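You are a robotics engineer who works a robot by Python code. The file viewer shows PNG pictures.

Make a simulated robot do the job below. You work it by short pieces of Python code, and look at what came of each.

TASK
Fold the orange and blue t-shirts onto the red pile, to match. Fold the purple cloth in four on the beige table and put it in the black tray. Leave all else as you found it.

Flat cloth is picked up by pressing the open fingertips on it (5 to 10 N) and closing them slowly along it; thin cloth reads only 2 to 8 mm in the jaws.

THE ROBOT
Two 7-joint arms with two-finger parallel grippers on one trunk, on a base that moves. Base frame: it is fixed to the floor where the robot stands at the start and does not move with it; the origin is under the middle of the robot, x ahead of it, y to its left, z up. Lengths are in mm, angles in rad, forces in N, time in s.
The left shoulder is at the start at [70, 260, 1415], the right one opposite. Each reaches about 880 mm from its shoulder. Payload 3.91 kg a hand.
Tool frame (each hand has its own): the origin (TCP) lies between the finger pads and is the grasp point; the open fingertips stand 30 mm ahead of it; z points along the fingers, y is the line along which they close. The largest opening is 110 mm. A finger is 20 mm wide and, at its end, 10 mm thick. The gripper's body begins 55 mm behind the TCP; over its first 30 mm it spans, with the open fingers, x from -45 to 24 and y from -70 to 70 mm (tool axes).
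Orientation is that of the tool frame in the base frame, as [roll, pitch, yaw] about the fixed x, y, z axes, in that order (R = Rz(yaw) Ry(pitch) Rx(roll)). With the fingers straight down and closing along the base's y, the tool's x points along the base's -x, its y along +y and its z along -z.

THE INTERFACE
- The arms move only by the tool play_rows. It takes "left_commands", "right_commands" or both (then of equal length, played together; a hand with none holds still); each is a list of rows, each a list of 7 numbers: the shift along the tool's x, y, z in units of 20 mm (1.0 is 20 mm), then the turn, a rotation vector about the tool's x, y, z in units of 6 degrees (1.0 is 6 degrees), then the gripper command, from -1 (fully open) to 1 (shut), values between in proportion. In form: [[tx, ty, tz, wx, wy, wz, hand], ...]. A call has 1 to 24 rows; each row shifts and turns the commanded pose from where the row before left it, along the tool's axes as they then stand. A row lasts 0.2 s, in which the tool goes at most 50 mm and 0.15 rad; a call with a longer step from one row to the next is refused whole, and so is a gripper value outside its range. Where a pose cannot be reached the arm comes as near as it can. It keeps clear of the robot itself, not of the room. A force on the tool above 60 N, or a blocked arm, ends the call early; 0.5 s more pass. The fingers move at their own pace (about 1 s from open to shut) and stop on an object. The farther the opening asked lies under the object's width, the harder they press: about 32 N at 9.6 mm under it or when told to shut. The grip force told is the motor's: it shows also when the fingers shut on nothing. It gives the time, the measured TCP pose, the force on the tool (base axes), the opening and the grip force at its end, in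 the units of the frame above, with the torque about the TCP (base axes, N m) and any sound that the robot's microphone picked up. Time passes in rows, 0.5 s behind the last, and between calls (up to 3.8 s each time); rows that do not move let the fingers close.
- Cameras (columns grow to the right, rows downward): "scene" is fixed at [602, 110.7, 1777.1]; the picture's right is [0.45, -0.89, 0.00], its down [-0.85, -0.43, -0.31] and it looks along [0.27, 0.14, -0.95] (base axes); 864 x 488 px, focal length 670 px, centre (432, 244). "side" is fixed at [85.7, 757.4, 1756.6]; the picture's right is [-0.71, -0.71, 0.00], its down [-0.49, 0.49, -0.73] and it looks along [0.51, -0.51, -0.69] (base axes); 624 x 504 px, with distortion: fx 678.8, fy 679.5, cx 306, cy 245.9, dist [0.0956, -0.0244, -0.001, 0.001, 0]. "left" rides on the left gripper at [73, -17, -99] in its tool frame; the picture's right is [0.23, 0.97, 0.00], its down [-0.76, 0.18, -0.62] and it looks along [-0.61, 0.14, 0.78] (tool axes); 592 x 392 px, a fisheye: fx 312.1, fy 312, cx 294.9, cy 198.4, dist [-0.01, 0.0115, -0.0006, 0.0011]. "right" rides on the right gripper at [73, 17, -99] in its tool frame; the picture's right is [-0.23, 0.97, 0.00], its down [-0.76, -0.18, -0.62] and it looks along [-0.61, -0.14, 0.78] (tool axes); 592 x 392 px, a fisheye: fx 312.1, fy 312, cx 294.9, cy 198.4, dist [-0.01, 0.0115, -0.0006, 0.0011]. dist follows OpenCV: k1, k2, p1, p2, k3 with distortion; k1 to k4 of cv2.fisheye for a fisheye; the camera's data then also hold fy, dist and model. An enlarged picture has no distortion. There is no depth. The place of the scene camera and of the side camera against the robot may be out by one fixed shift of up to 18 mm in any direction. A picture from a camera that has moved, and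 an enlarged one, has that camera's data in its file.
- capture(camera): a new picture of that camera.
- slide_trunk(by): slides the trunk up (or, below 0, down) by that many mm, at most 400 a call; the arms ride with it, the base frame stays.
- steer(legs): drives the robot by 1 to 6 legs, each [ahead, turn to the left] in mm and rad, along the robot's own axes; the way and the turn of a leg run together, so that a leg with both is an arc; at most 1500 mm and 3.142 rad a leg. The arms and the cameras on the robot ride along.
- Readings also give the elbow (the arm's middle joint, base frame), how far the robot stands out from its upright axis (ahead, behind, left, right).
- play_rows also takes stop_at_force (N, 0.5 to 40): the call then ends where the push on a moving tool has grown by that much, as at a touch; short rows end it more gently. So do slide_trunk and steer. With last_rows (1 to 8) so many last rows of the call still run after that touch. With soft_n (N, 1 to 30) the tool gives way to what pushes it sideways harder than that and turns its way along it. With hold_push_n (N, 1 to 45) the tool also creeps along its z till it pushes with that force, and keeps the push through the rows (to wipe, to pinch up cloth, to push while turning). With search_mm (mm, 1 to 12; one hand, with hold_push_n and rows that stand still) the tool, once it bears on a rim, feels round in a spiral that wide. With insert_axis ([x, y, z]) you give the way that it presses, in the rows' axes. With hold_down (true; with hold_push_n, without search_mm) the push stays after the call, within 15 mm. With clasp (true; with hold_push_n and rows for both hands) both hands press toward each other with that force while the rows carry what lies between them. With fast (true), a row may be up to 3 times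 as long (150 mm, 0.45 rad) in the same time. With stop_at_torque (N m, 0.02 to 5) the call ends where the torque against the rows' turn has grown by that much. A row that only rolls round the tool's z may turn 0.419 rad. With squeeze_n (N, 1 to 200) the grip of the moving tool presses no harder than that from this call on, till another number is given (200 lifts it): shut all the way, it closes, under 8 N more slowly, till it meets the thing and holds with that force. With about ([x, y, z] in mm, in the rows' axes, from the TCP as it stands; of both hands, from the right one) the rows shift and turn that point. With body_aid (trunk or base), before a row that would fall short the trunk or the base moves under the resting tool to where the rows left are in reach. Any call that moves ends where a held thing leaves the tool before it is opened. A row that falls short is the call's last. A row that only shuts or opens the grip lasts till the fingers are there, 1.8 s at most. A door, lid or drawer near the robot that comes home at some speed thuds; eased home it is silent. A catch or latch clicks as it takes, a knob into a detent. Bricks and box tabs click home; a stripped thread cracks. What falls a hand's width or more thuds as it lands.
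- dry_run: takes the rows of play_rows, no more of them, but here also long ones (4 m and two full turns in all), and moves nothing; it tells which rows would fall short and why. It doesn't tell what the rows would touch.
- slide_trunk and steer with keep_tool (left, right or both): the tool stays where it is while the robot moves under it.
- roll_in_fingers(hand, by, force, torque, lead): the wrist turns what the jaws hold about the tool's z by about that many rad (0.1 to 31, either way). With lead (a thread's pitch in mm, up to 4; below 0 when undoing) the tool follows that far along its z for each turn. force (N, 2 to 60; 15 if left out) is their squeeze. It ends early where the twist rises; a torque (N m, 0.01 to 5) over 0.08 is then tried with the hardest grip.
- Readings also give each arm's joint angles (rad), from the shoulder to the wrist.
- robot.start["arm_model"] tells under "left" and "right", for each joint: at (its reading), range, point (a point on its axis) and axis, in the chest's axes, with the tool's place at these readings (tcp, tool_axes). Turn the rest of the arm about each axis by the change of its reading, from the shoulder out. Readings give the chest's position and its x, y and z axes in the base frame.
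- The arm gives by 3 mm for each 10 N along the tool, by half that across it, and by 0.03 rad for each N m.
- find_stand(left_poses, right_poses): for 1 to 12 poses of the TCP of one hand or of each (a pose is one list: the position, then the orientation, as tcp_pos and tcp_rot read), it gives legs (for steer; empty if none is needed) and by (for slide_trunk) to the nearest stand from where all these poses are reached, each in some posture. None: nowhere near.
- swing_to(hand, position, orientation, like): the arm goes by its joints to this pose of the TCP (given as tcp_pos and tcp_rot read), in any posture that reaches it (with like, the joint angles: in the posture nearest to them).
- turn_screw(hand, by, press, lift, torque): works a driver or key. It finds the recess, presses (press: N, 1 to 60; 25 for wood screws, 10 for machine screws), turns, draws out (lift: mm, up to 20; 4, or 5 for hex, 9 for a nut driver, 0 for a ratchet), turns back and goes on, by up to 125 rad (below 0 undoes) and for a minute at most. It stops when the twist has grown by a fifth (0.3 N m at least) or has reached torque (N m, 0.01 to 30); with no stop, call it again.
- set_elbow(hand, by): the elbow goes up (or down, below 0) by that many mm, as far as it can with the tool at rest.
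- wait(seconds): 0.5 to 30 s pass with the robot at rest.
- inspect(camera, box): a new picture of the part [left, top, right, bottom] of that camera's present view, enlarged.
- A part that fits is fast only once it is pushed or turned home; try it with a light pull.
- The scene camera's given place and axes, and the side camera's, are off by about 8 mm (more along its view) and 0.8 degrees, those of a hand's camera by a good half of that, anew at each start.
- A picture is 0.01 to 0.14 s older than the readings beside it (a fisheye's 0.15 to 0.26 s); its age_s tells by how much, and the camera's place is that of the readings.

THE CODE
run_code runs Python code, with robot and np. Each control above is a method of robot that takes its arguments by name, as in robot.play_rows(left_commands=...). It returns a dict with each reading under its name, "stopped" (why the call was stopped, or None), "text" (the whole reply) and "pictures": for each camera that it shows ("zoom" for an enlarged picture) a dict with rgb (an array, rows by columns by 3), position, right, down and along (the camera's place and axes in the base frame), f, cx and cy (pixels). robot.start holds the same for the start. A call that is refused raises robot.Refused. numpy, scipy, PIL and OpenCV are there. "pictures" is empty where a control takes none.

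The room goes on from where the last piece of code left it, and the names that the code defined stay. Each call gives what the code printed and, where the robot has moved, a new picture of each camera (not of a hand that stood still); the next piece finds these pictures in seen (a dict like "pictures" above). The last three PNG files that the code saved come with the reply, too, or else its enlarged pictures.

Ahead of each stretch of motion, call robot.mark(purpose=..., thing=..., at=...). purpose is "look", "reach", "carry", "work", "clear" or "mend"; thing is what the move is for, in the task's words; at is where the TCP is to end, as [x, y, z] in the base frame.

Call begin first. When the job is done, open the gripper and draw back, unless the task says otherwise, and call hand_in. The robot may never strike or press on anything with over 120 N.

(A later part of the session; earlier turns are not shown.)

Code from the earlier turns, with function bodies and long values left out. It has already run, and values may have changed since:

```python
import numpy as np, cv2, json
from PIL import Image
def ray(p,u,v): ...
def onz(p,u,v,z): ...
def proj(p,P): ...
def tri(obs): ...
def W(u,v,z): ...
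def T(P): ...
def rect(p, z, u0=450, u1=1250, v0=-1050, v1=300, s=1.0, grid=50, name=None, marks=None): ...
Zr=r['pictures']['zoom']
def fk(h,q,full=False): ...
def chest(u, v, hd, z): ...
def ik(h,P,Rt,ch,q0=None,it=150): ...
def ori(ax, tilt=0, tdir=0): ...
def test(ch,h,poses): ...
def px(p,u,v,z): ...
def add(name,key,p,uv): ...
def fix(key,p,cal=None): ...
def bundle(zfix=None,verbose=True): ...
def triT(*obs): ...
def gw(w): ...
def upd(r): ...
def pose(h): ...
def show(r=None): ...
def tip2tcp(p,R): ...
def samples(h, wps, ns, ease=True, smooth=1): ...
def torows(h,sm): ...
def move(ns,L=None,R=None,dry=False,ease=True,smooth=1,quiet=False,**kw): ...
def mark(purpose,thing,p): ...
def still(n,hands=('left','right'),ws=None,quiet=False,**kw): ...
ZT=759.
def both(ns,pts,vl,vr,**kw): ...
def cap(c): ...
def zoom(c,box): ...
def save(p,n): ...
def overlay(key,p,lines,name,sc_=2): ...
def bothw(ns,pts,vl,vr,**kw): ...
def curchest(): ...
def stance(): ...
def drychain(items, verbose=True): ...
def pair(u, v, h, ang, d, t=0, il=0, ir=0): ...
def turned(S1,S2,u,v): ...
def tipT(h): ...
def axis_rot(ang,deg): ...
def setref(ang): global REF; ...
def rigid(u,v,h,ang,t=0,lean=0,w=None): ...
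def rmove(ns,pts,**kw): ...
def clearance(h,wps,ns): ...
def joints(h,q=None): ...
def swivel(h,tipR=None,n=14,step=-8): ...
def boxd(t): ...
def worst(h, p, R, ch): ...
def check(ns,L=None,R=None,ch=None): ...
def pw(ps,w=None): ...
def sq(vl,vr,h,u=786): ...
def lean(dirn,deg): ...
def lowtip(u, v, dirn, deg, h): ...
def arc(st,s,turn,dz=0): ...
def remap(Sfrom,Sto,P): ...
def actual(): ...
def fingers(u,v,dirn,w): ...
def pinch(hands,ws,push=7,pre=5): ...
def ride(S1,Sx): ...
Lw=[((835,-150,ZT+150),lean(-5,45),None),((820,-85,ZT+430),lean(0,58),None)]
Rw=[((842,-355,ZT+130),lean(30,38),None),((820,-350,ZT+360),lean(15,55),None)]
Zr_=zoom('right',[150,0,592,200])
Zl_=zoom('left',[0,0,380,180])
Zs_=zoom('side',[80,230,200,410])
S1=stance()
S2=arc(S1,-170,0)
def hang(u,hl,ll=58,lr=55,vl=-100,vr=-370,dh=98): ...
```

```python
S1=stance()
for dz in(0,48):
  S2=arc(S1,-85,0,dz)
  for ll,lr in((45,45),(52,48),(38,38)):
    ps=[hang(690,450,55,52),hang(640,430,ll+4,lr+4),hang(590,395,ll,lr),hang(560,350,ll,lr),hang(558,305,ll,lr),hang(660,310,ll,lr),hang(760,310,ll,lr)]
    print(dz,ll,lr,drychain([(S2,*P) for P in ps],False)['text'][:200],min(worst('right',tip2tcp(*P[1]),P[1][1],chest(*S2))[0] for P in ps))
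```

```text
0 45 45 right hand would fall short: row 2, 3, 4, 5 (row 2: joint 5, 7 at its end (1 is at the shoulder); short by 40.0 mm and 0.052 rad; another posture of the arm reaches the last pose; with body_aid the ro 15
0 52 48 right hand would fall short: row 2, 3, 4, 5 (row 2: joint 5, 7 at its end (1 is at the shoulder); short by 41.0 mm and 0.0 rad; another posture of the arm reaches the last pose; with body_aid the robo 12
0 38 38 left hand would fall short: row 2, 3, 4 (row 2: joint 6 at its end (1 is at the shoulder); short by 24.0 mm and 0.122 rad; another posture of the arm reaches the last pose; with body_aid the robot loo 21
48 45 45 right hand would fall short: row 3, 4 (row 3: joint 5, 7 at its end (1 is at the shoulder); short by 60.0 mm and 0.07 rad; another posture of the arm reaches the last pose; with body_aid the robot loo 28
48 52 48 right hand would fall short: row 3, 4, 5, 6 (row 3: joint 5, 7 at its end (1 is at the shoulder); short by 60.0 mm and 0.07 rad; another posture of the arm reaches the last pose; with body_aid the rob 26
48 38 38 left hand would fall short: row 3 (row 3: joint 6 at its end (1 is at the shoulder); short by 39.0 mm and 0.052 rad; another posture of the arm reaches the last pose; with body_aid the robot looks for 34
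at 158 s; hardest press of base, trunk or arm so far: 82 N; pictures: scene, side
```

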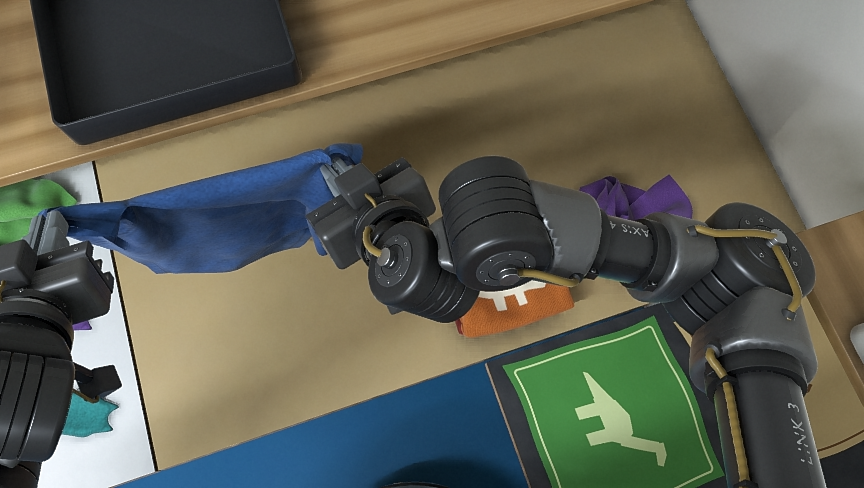

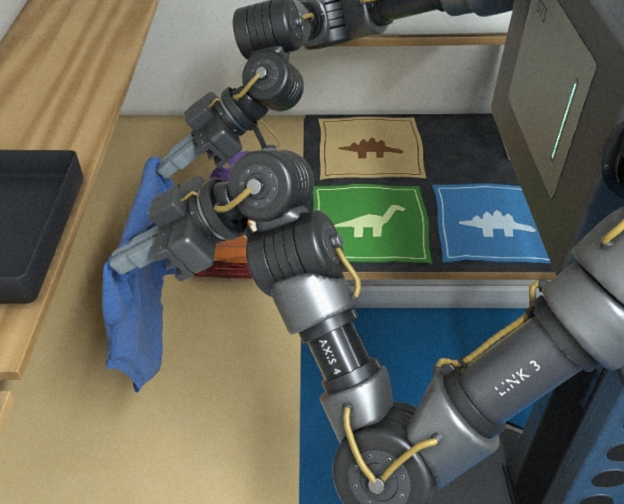

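```python
Lw=[((870,-98,ZT+425),lean(0,58),None),((872,-100,ZT+345),lean(0,55),None),((720,-102,ZT+195),lean(0,48),None),((620,-103,ZT+95),lean(0,44),None),((545,-104,ZT+35),lean(0,42),None)]
Rw=[((870,-366,ZT+330),lean(12,53),None),((872,-370,ZT+245),lean(10,50),None),((730,-372,ZT+105),lean(8,44),None),((675,-374,ZT+55),lean(6,41),None),((640,-375,ZT+28),lean(5,40),None)]
ns=[4,4,7,5,4]
check(ns,Lw,Rw);d=move(ns,Lw,Rw,dry=True)
if 'every row' in d['text']:
    mark('work','blue t-shirt',(525,-104,ZT+57))
    r=move(ns,Lw,Rw)
    Za=zoom('scene',[100,170,480,488])
    rect(fix('scene',Za),ZT+4,u0=560,u1=1000,v0=-460,v1=60,s=2.2,grid=20,name='a.png')
```

```text
left worst-case elbow 254 (row 17 ) j5 166 (row 7 ) hand 114 (row 7 ) body over table 47
right worst-case elbow 49 (row 14 ) j5 156 (row 8 ) hand 81 (row 7 ) body over table 45
left max step 30.0 0.017
right max step 28.1 0.019
every row is in reach
t 163.4 stopped None
  left tcp [ 527.2 -104.5  815.2] tip [ 547.5 -104.6  793.1] z [ 0.68 -0.   -0.74] x [-0.74 -0.   -0.68] F [ 0.4 -1.7 -0.3] w 2.9 gf 31.9 q [0.98, 0.15, -2.58, 1.84, 0.26, -1.55, 2.29] elb [ 553.   83. 1147.]
  right tcp [ 620.7 -377.3  810.4] tip [ 639.8 -375.4  787.4] z [ 0.64  0.06 -0.77] x [-0.76 -0.07 -0.64] F [-0.6  1.1 -0.2] w 2.3 gf 21.7 q [0.64, 0.56, -1.88, 1.73, 0.52, -1.11, 1.3] elb [ 462. -652. 1103.]
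   ["left joints allow a turn about the tool's z of: [6.283, -0.698]", "right joints allow a turn about the tool's z of: [3.142, -5.411]", 'hardest press of base, trunk or arm so far: 82 N', 'stops so far: 2']
at 164 s; hardest press of base, trunk or arm so far: 82 N; pictures: scene, right, left, side, a.png
```

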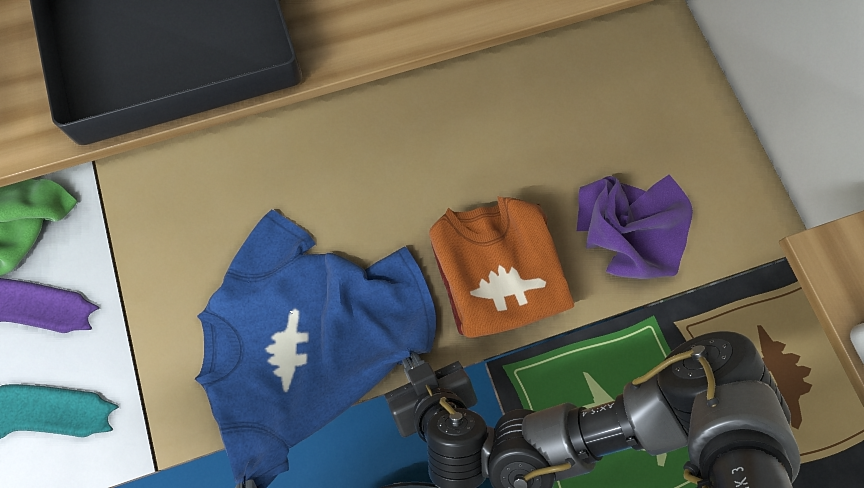

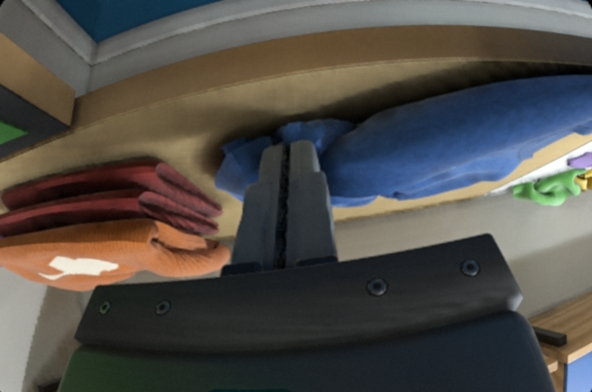

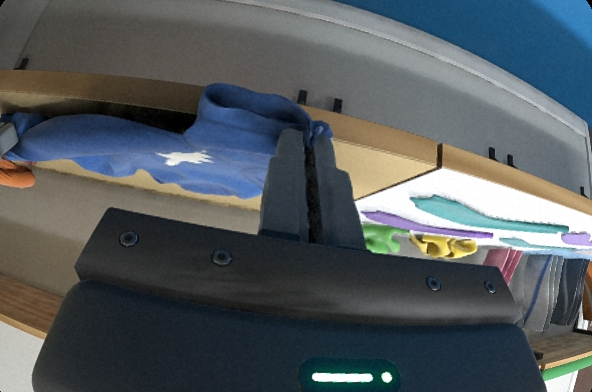

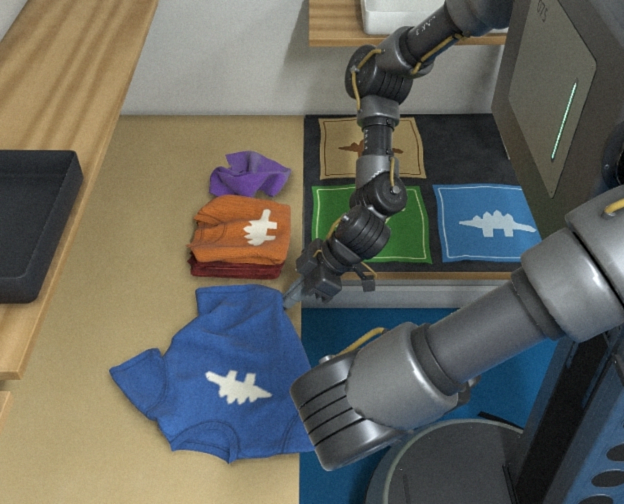

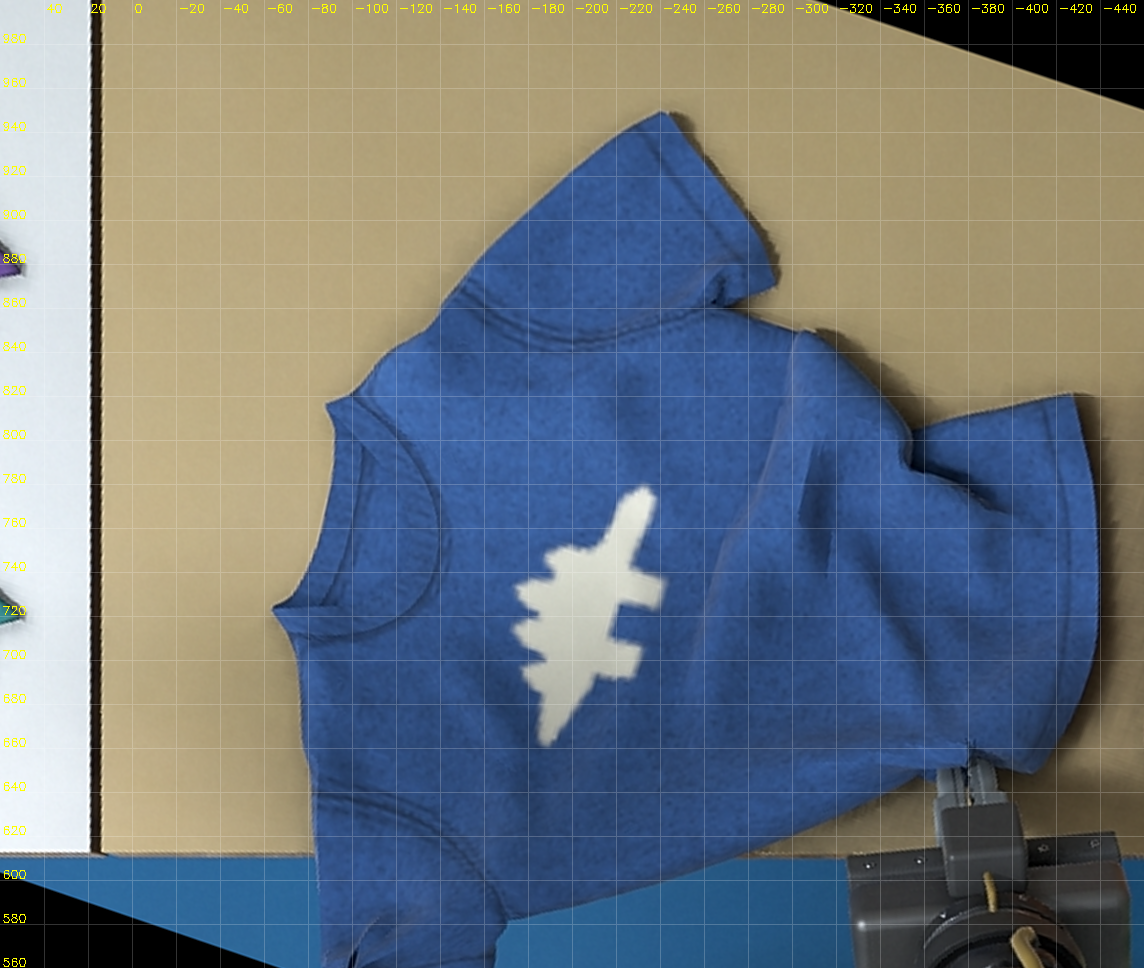

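```python
mark('clear','blue t-shirt',(560,-376,ZT+120))
Lw=[((545,-104,ZT+22),None,None),(None,None,30),((535,-110,ZT+60),lean(-10,38),36),((585,-120,ZT+110),ori(140,25,-10),36)]
Rw=[((636,-375,ZT+16),None,None),(None,None,30),((620,-377,ZT+55),lean(12,36),36),((610,-385,ZT+105),ori(-140,25,10),36)]
ns=[2,1,3,6]
check(ns,Lw,Rw);d=move(ns,Lw,Rw,dry=True,smooth=0)
if 'every row' in d['text']:
    r=move(ns,Lw,Rw,smooth=0)
    Za=zoom('scene',[170,180,470,440])
    rect(fix('scene',Za),ZT+4,u0=600,u1=980,v0=-470,v1=-30,s=2.6,grid=20,name='a.png')
    save(zoom('side',[90,270,320,480]),'b.png')
```

```text
left worst-case elbow 254 (row 10 ) j5 320 (row 12 ) hand 319 (row 12 ) body over table 34
right worst-case elbow 20 (row 9 ) j5 242 (row 9 ) hand 297 (row 12 ) body over table 35
left max step 14.7 0.107
right max step 14.3 0.1
every row is in reach
t 171.4 stopped None
  left tcp [ 572.7 -116.2  894.8] tip [ 585.  -118.1  867.5] z [ 0.41 -0.07 -0.91] x [-0.69  0.63 -0.36] F [-0.1 -0.1  0. ] w 35.9 gf 0.0 q [0.04, 0.14, -0.46, 2.0, -1.12, -1.56, 0.89] elb [ 296.   78. 1002.]
  right tcp [ 597.6 -386.3  890.9] tip [ 610.  -384.2  863.7] z [ 0.41  0.07 -0.91] x [-0.69 -0.63 -0.36] F [-0.2 -0.1  0.3] w 36.3 gf 0.1 q [0.68, 0.57, -1.3, 2.01, -1.29, -1.15, 1.96] elb [ 484. -657. 1122.]
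   ["left joints allow a turn about the tool's z of: [4.014, -3.491]", "right joints allow a turn about the tool's z of: [1.222, -5.411]", 'hardest press of base, trunk or arm so far: 82 N', 'stops so far: 2']
at 171 s; hardest press of base, trunk or arm so far: 82 N; pictures: scene, right, left, side, a.png, b.png
```

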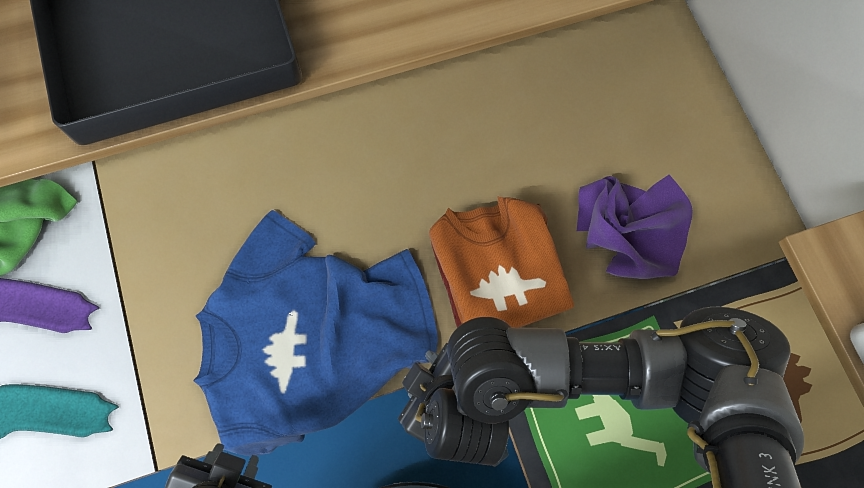

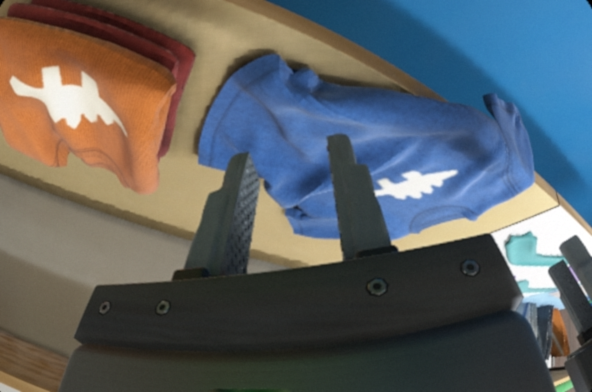

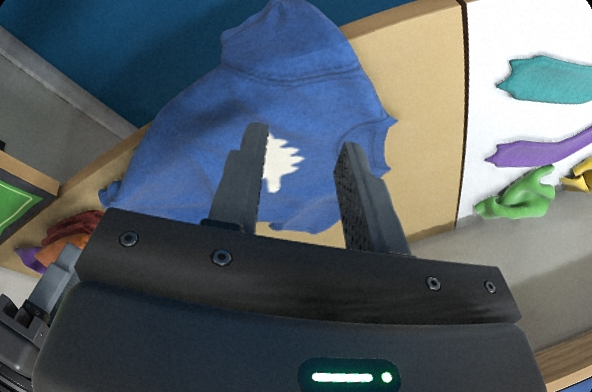

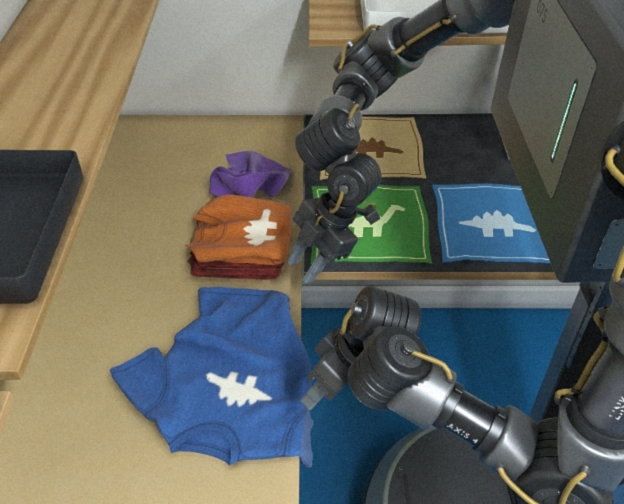

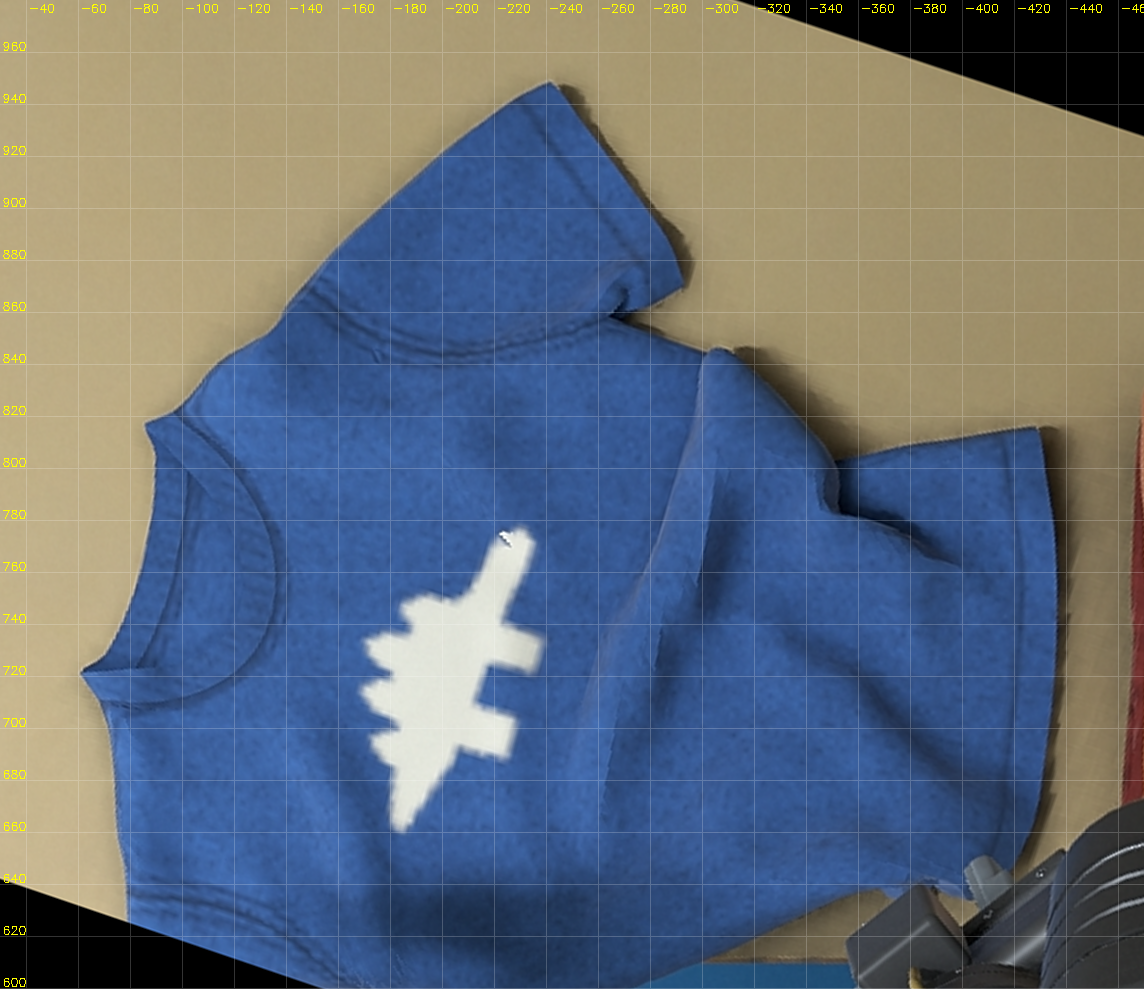

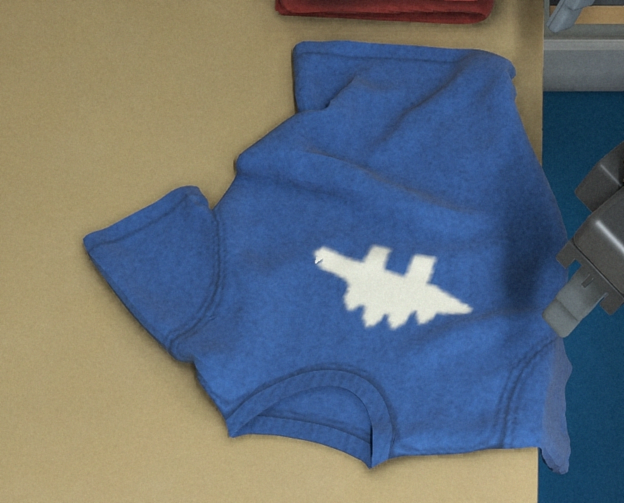

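```python
Zr_=zoom('right',[180,40,330,190]);save(Zr_,'a.png')
Z2=zoom('scene',[355,235,455,325]);save(Z2,'b.png')
Z3=zoom('side',[180,275,260,340]);save(Z3,'c.png')
```

```text
at 171 s; hardest press of base, trunk or arm so far: 82 N; pictures: a.png, b.png, c.png
```

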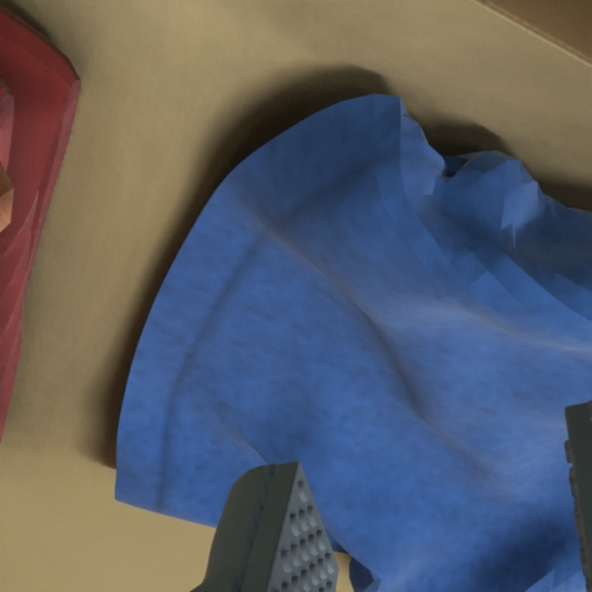

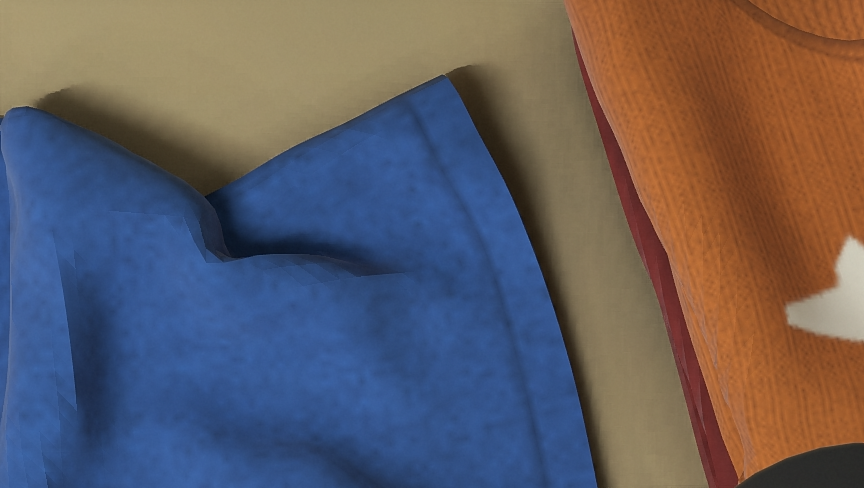

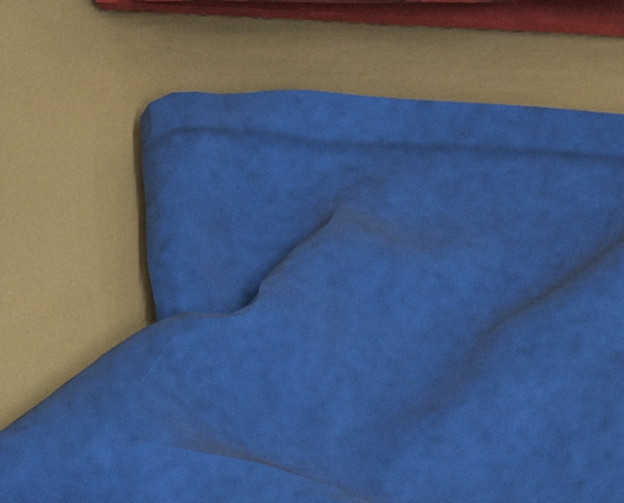

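```python
mark('reach','blue t-shirt',(806,-416,ZT+35))
r=upd(robot.set_elbow(hand='right',by=-110));print(r['right_joint angles'],T(r['right_elbow']).round(),r['stopped'])
r=upd(robot.steer(legs=[[90,0]]));print([float(x) for x in stance()],r['stopped']);actual()
Lw=[((800,-135,ZT+60),ori(88,8,0),36),((834,-140,ZT+28),ori(76),36)]
Rw=[((785,-408,ZT+70),ori(-90,8,0),38),((805,-415,ZT+36),ori(-80),38)]
ns=[8,4];check(ns,Lw,Rw);d=move(ns,Lw,Rw,dry=True)
```

```text
[0.431, 0.499, -0.915, 1.991, -1.454, -1.236, 1.773] [ 429. -638. 1074.] None
[279.7, -221.0, 1.0, 1378.8] None
{'left': [('elb', 553, 'shelfW'), ('j5', 349, 'shelf'), ('j6', 352, 'shelf')], 'right': [('elb', 149, 'shelf2'), ('j5', 284, 'shelf'), ('j6', 328, 'shelf')]}
left worst-case elbow 168 (row 1 ) j5 -9 (row 12 ) hand 63 (row 12 ) body over table 113
right worst-case elbow 23 (row 1 ) j5 18 (row 12 ) hand 83 (row 12 ) body over table 121
left max step 19.6 0.131
right max step 14.0 0.127
every row is in reach
at 174 s; hardest press of base, trunk or arm so far: 82 N; pictures: scene, right, left, side
```

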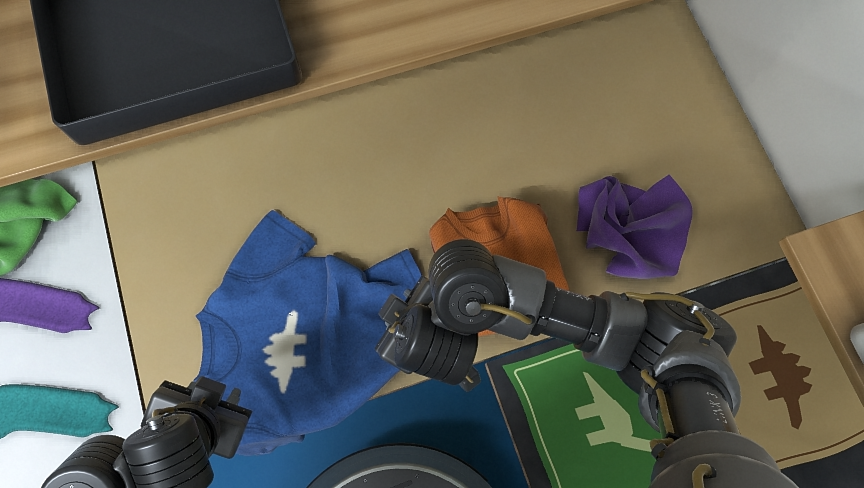

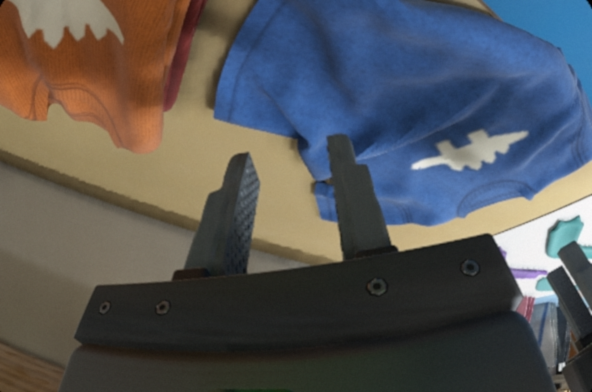

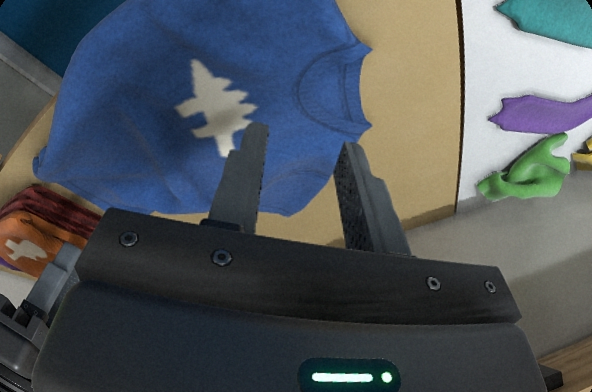

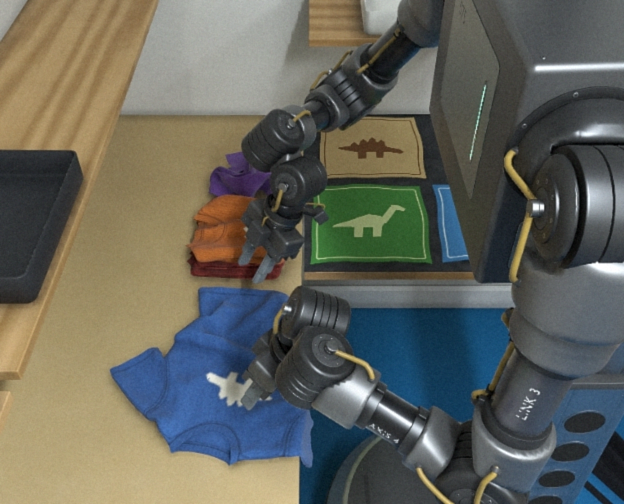

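```python
r=move(ns,Lw,Rw);actual()
Zr_=zoom('right',[190,20,480,240]);save(Zr_,'a.png')
rect(fix('left',cap('left')),ZT+4,u0=700,u1=940,v0=-220,v1=-40,s=3.5,grid=20,name='b.png',marks=fingers(834,-140,76,36));
```

```text
t 177.3 stopped None
  left tcp [ 835.  -140.4  816.4] tip [ 834.9 -140.3  786.4] z [-0.  0. -1.] x [0.24 0.97 0.  ] F [-0.7  0.4  0.7] w 35.9 gf 0.1 q [0.72, -0.06, -0.56, 0.69, -0.98, -1.19, -0.41] elb [ 615.    4. 1113.]
  right tcp [ 806.1 -414.9  824.9] tip [ 806.  -415.   794.9] z [-0. -0. -1.] x [ 0.18 -0.98  0.  ] F [-0.4 -0.4  1.2] w 37.4 gf 0.0 q [0.92, 0.35, -1.35, 1.09, -1.24, -0.51, 0.43] elb [ 653. -578. 1164.]
   ["left joints allow a turn about the tool's z of: [4.014, -2.793]", "right joints allow a turn about the tool's z of: [5.76, -4.014]", 'hardest press of base, trunk or arm so far: 82 N', 'stops so far: 2']
{'left': [('elb', 320, 'shelf'), ('j5', 122, 'shelf'), ('j6', 127, 'shelf')], 'right': [('elb', 223, 'shelf2'), ('j5', 107, 'shelf'), ('j6', 146, 'shelf')]}
at 177 s; hardest press of base, trunk or arm so far: 82 N; pictures: scene, right, left, side, a.png, b.png
```

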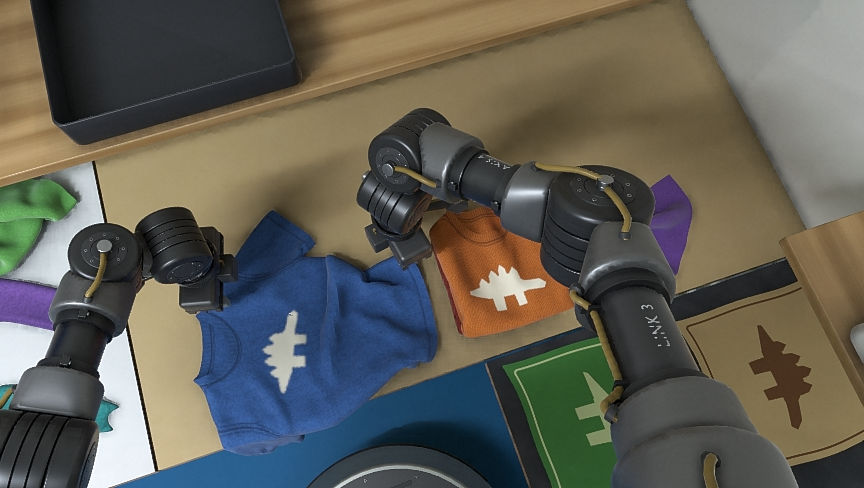

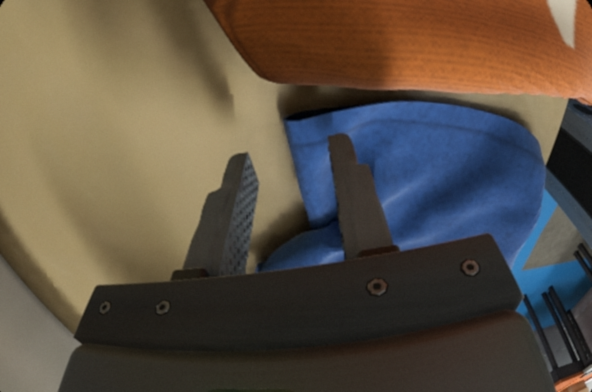

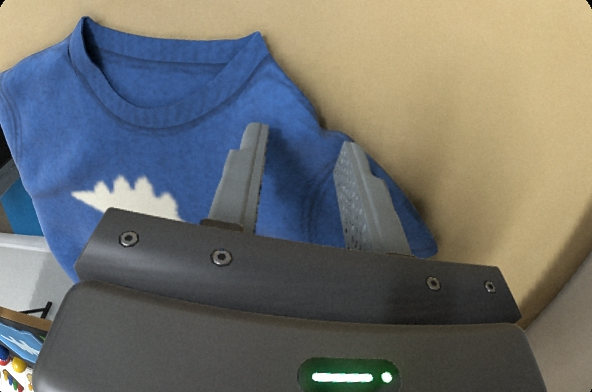

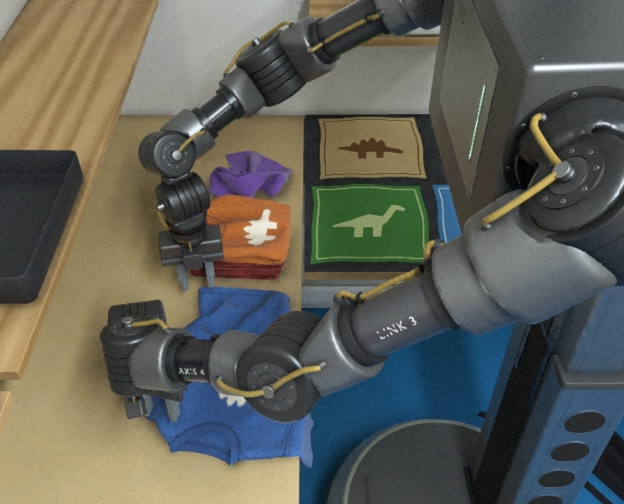

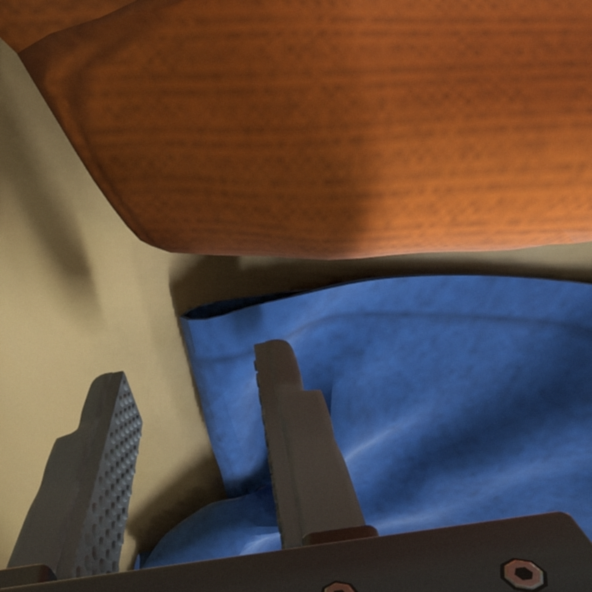

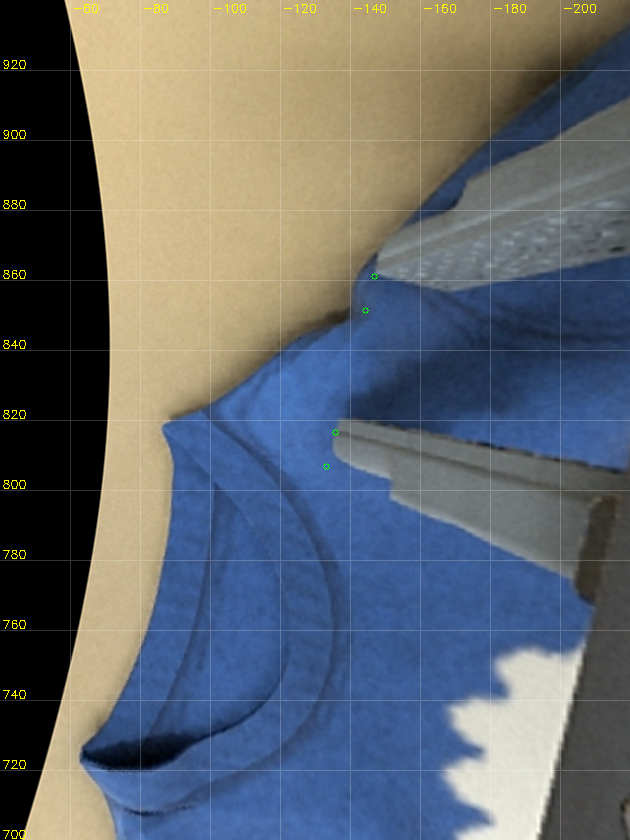

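```python
Zr2=zoom('right',[270,85,360,160])
im=Zr2['rgb'].astype(float);Image.fromarray(np.clip(255*(im/255)**0.55,0,255).astype(np.uint8)).save('a.png')
Zr3=zoom('right',[270,70,570,260])
im=Zr3['rgb'].astype(float);Image.fromarray(np.clip(255*(im/255)**0.6,0,255).astype(np.uint8)).save('b.png')
Z3=zoom('scene',[340,235,470,400]);save(Z3,'c.png')
```

```text
at 177 s; hardest press of base, trunk or arm so far: 82 N; pictures: a.png, b.png, c.png
```

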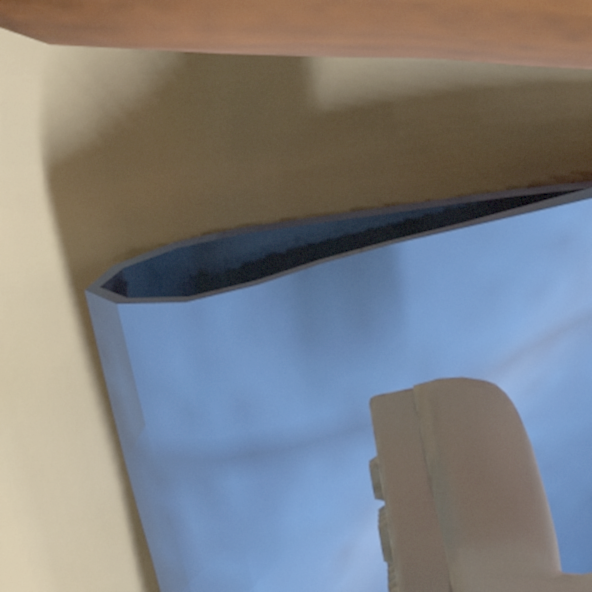

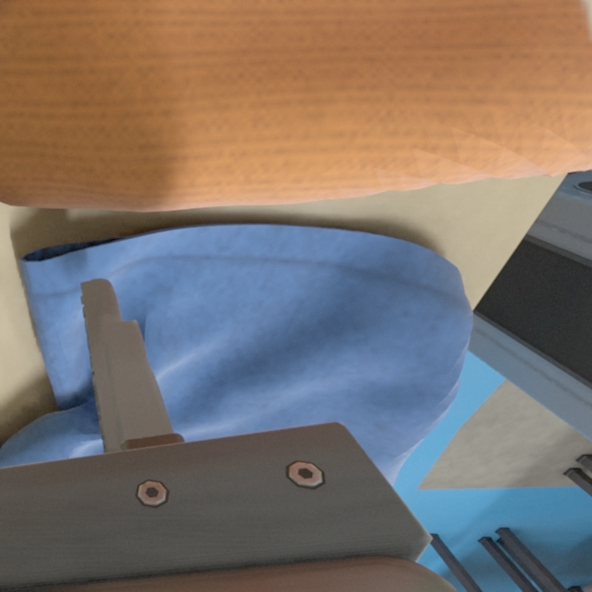

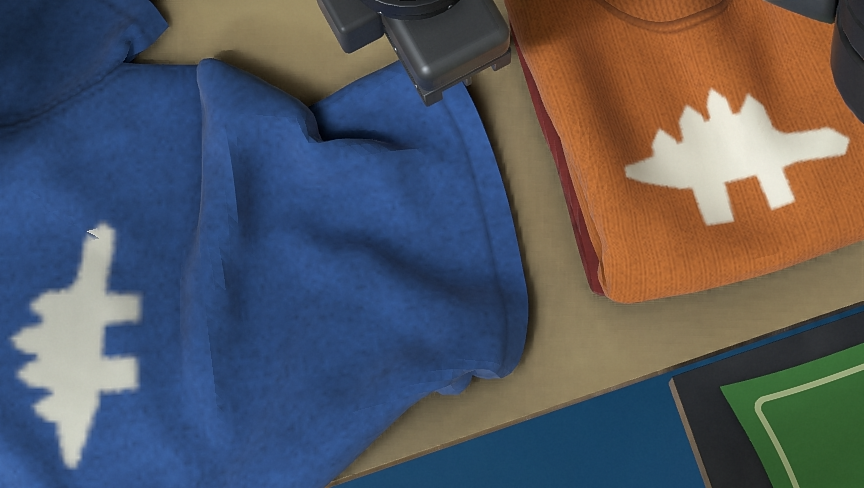

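```python
mark('reach','blue t-shirt',(752,-417,ZT+33))
Lw=[((833,-142,ZT+20),ori(76),None),((833,-142,ZT+8),None,None)];Rw=[((754,-417,ZT+32),ori(-87),None),((752,-417,ZT+9),None,None)]
r=move([4,3],Lw,Rw,smooth=0);actual()
if not r['stopped']:
    r=pinch(('left','right'),[29,21,13,6],pre=6)
    save(zoom('right',[190,60,400,240]),'b.png');save(zoom('left',[200,50,410,230]),'c.png')
```

```text
t 179.1 stopped None
  left tcp [ 832.8 -141.6  797. ] tip [ 832.6 -141.8  767. ] z [-0. -0. -1.] x [ 0.25  0.97 -0.  ] F [-0.5 -0.1  1.1] w 35.9 gf 0.0 q [0.72, -0.07, -0.61, 0.61, -0.89, -1.11, -0.48] elb [ 615.    0. 1114.]
  right tcp [ 752.1 -417.1  797.3] tip [ 752.2 -417.   767.3] z [ 0.  0. -1.] x [ 0.05 -1.   -0.  ] F [-0.3 -0.4  1.1] w 37.4 gf 0.0 q [0.8, 0.42, -1.33, 1.26, -1.21, -0.61, 0.6] elb [ 620. -603. 1136.]
   ["left joints allow a turn about the tool's z of: [4.014, -2.443]", "right joints allow a turn about the tool's z of: [5.585, -4.189]", 'hardest press of base, trunk or arm so far: 82 N', 'stops so far: 2']
{'left': [('elb', 320, 'shelf'), ('j5', 134, 'shelf'), ('j6', 141, 'shelf')], 'right': [('elb', 186, 'shelf2'), ('j5', 159, 'shelf'), ('j6', 207, 'shelf')]}
t 188.0 stopped None
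  left tcp [ 833.3 -142.4  792.6] tip [ 833.4 -142.5  762.6] z [ 0. -0. -1.] x [ 0.25  0.97 -0.  ] F [0.1 0.8 6.3] w 3.6 gf 32.1 q [0.73, -0.08, -0.63, 0.59, -0.85, -1.09, -0.51] elb [ 616.   -2. 1115.]
  right tcp [ 751.7 -416.2  792.4] tip [ 751.9 -416.1  762.4] z [ 0.01  0.   -1.  ] x [ 0.05 -1.   -0.  ] F [-0.4 -1.3  7.1] w 3.6 gf 31.2 q [0.79, 0.42, -1.33, 1.25, -1.18, -0.61, 0.58] elb [ 619. -602. 1134.]
   ["left joints allow a turn about the tool's z of: [4.014, -2.269]", "right joints allow a turn about the tool's z of: [5.411, -4.189]", 'hardest press of base, trunk or arm so far: 82 N', 'stops so far: 2']
at 188 s; hardest press of base, trunk or arm so far: 82 N; pictures: scene, right, left, side, b.png, c.png
```

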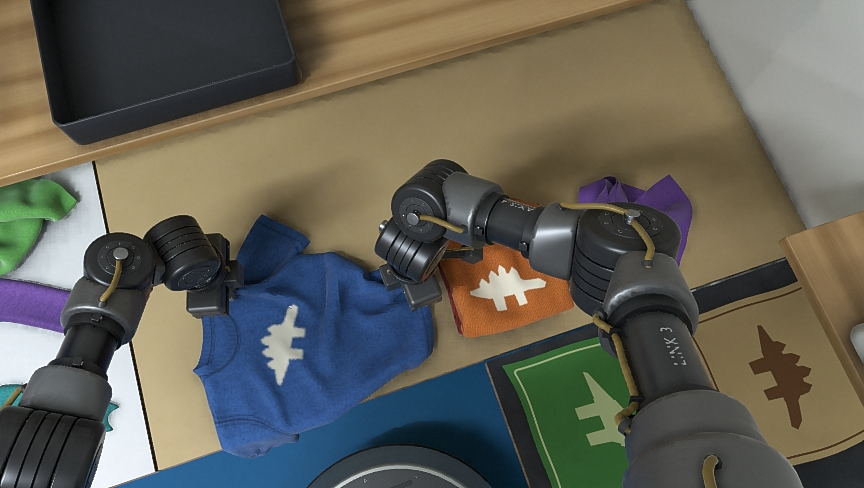

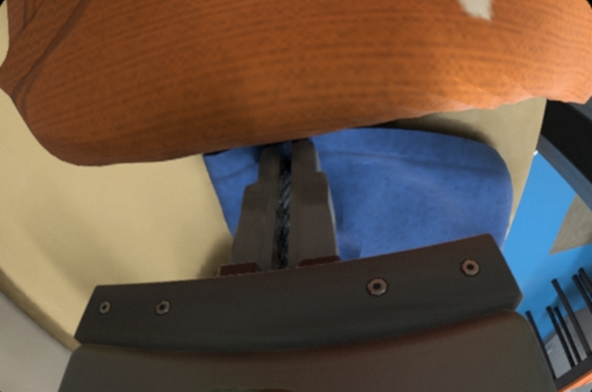

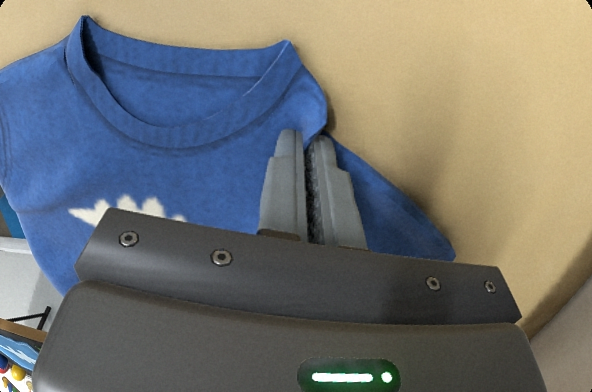

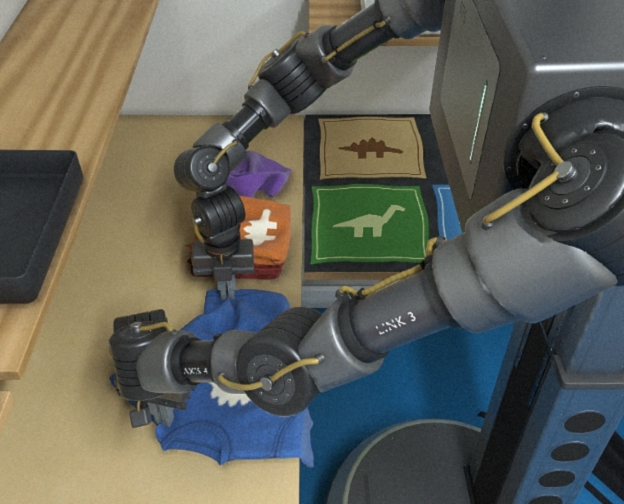

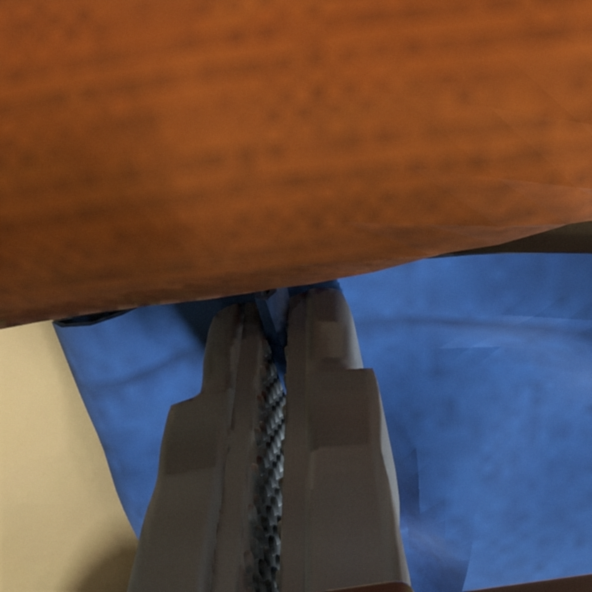

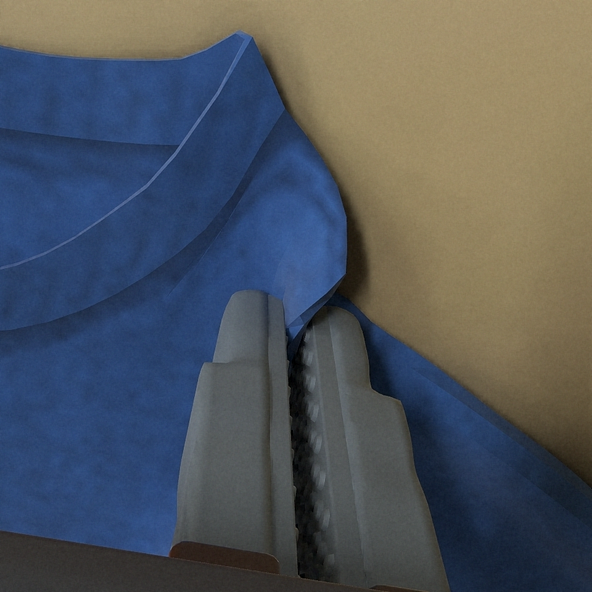

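```python
mark('work','blue t-shirt',(780,-57,ZT+362))
Lw=[((812,-118,ZT+60),ori(82,6,0),None),((795,-70,ZT+210),ori(90,20,0),None),((795,-57,ZT+338),ori(90,30,0),None)]
Rw=[((758,-398,ZT+60),ori(-89,5,0),None),((785,-385,ZT+210),ori(-90,20,0),None),((795,-385,ZT+338),ori(-90,30,0),None)]
ns=[5,7,7];check(ns,Lw,Rw);d=move(ns,Lw,Rw,dry=True)
if 'every row' in d['text']:
    r=move(ns,Lw,Rw);actual()
    save(zoom('right',[230,0,480,250]),'a.png');save(zoom('left',[120,0,380,240]),'b.png');save(zoom('scene',[60,170,420,390]),'c.png')
```

```text
left worst-case elbow 168 (row 4 ) j5 5 (row 1 ) hand 79 (row 1 ) body over table 94
right worst-case elbow 53 (row 9 ) j5 79 (row 1 ) hand 114 (row 12 ) body over table 94
left max step 22.6 0.04
right max step 21.5 0.037
every row is in reach
t 194.0 stopped None
  left tcp [ 780.9  -55.6 1119.4] tip [ 795.8  -55.7 1093.4] z [ 0.5  -0.   -0.87] x [-0.  1. -0.] F [-0.6 -0.1 -0.3] w 3.4 gf 32.3 q [1.86, 0.33, -2.06, 2.21, -1.22, -0.52, 1.83] elb [ 701.  144. 1468.]
  right tcp [ 783.1 -385.4 1119.7] tip [ 797.9 -385.5 1093.6] z [ 0.49 -0.01 -0.87] x [ 0.   -1.    0.01] F [-0.6  0.4  0.7] w 3.6 gf 30.8 q [1.86, 0.35, -2.07, 2.24, -1.24, -0.52, 1.86] elb [ 711. -579. 1470.]
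   ["left joints allow a turn about the tool's z of: [4.887, -1.047]", "right joints allow a turn about the tool's z of: [1.047, -4.887]", 'hardest press of base, trunk or arm so far: 82 N', 'stops so far: 2']
{'left': [('elb', 355, 'shelfW'), ('j5', 310, 'shelfW'), ('j6', 273, 'shelfW')], 'right': [('elb', 428, 'shelf'), ('j5', 326, 'tray'), ('j6', 283, 'tray')]}
at 195 s; hardest press of base, trunk or arm so far: 82 N; pictures: scene, right, left, side, a.png, b.png, c.png
```

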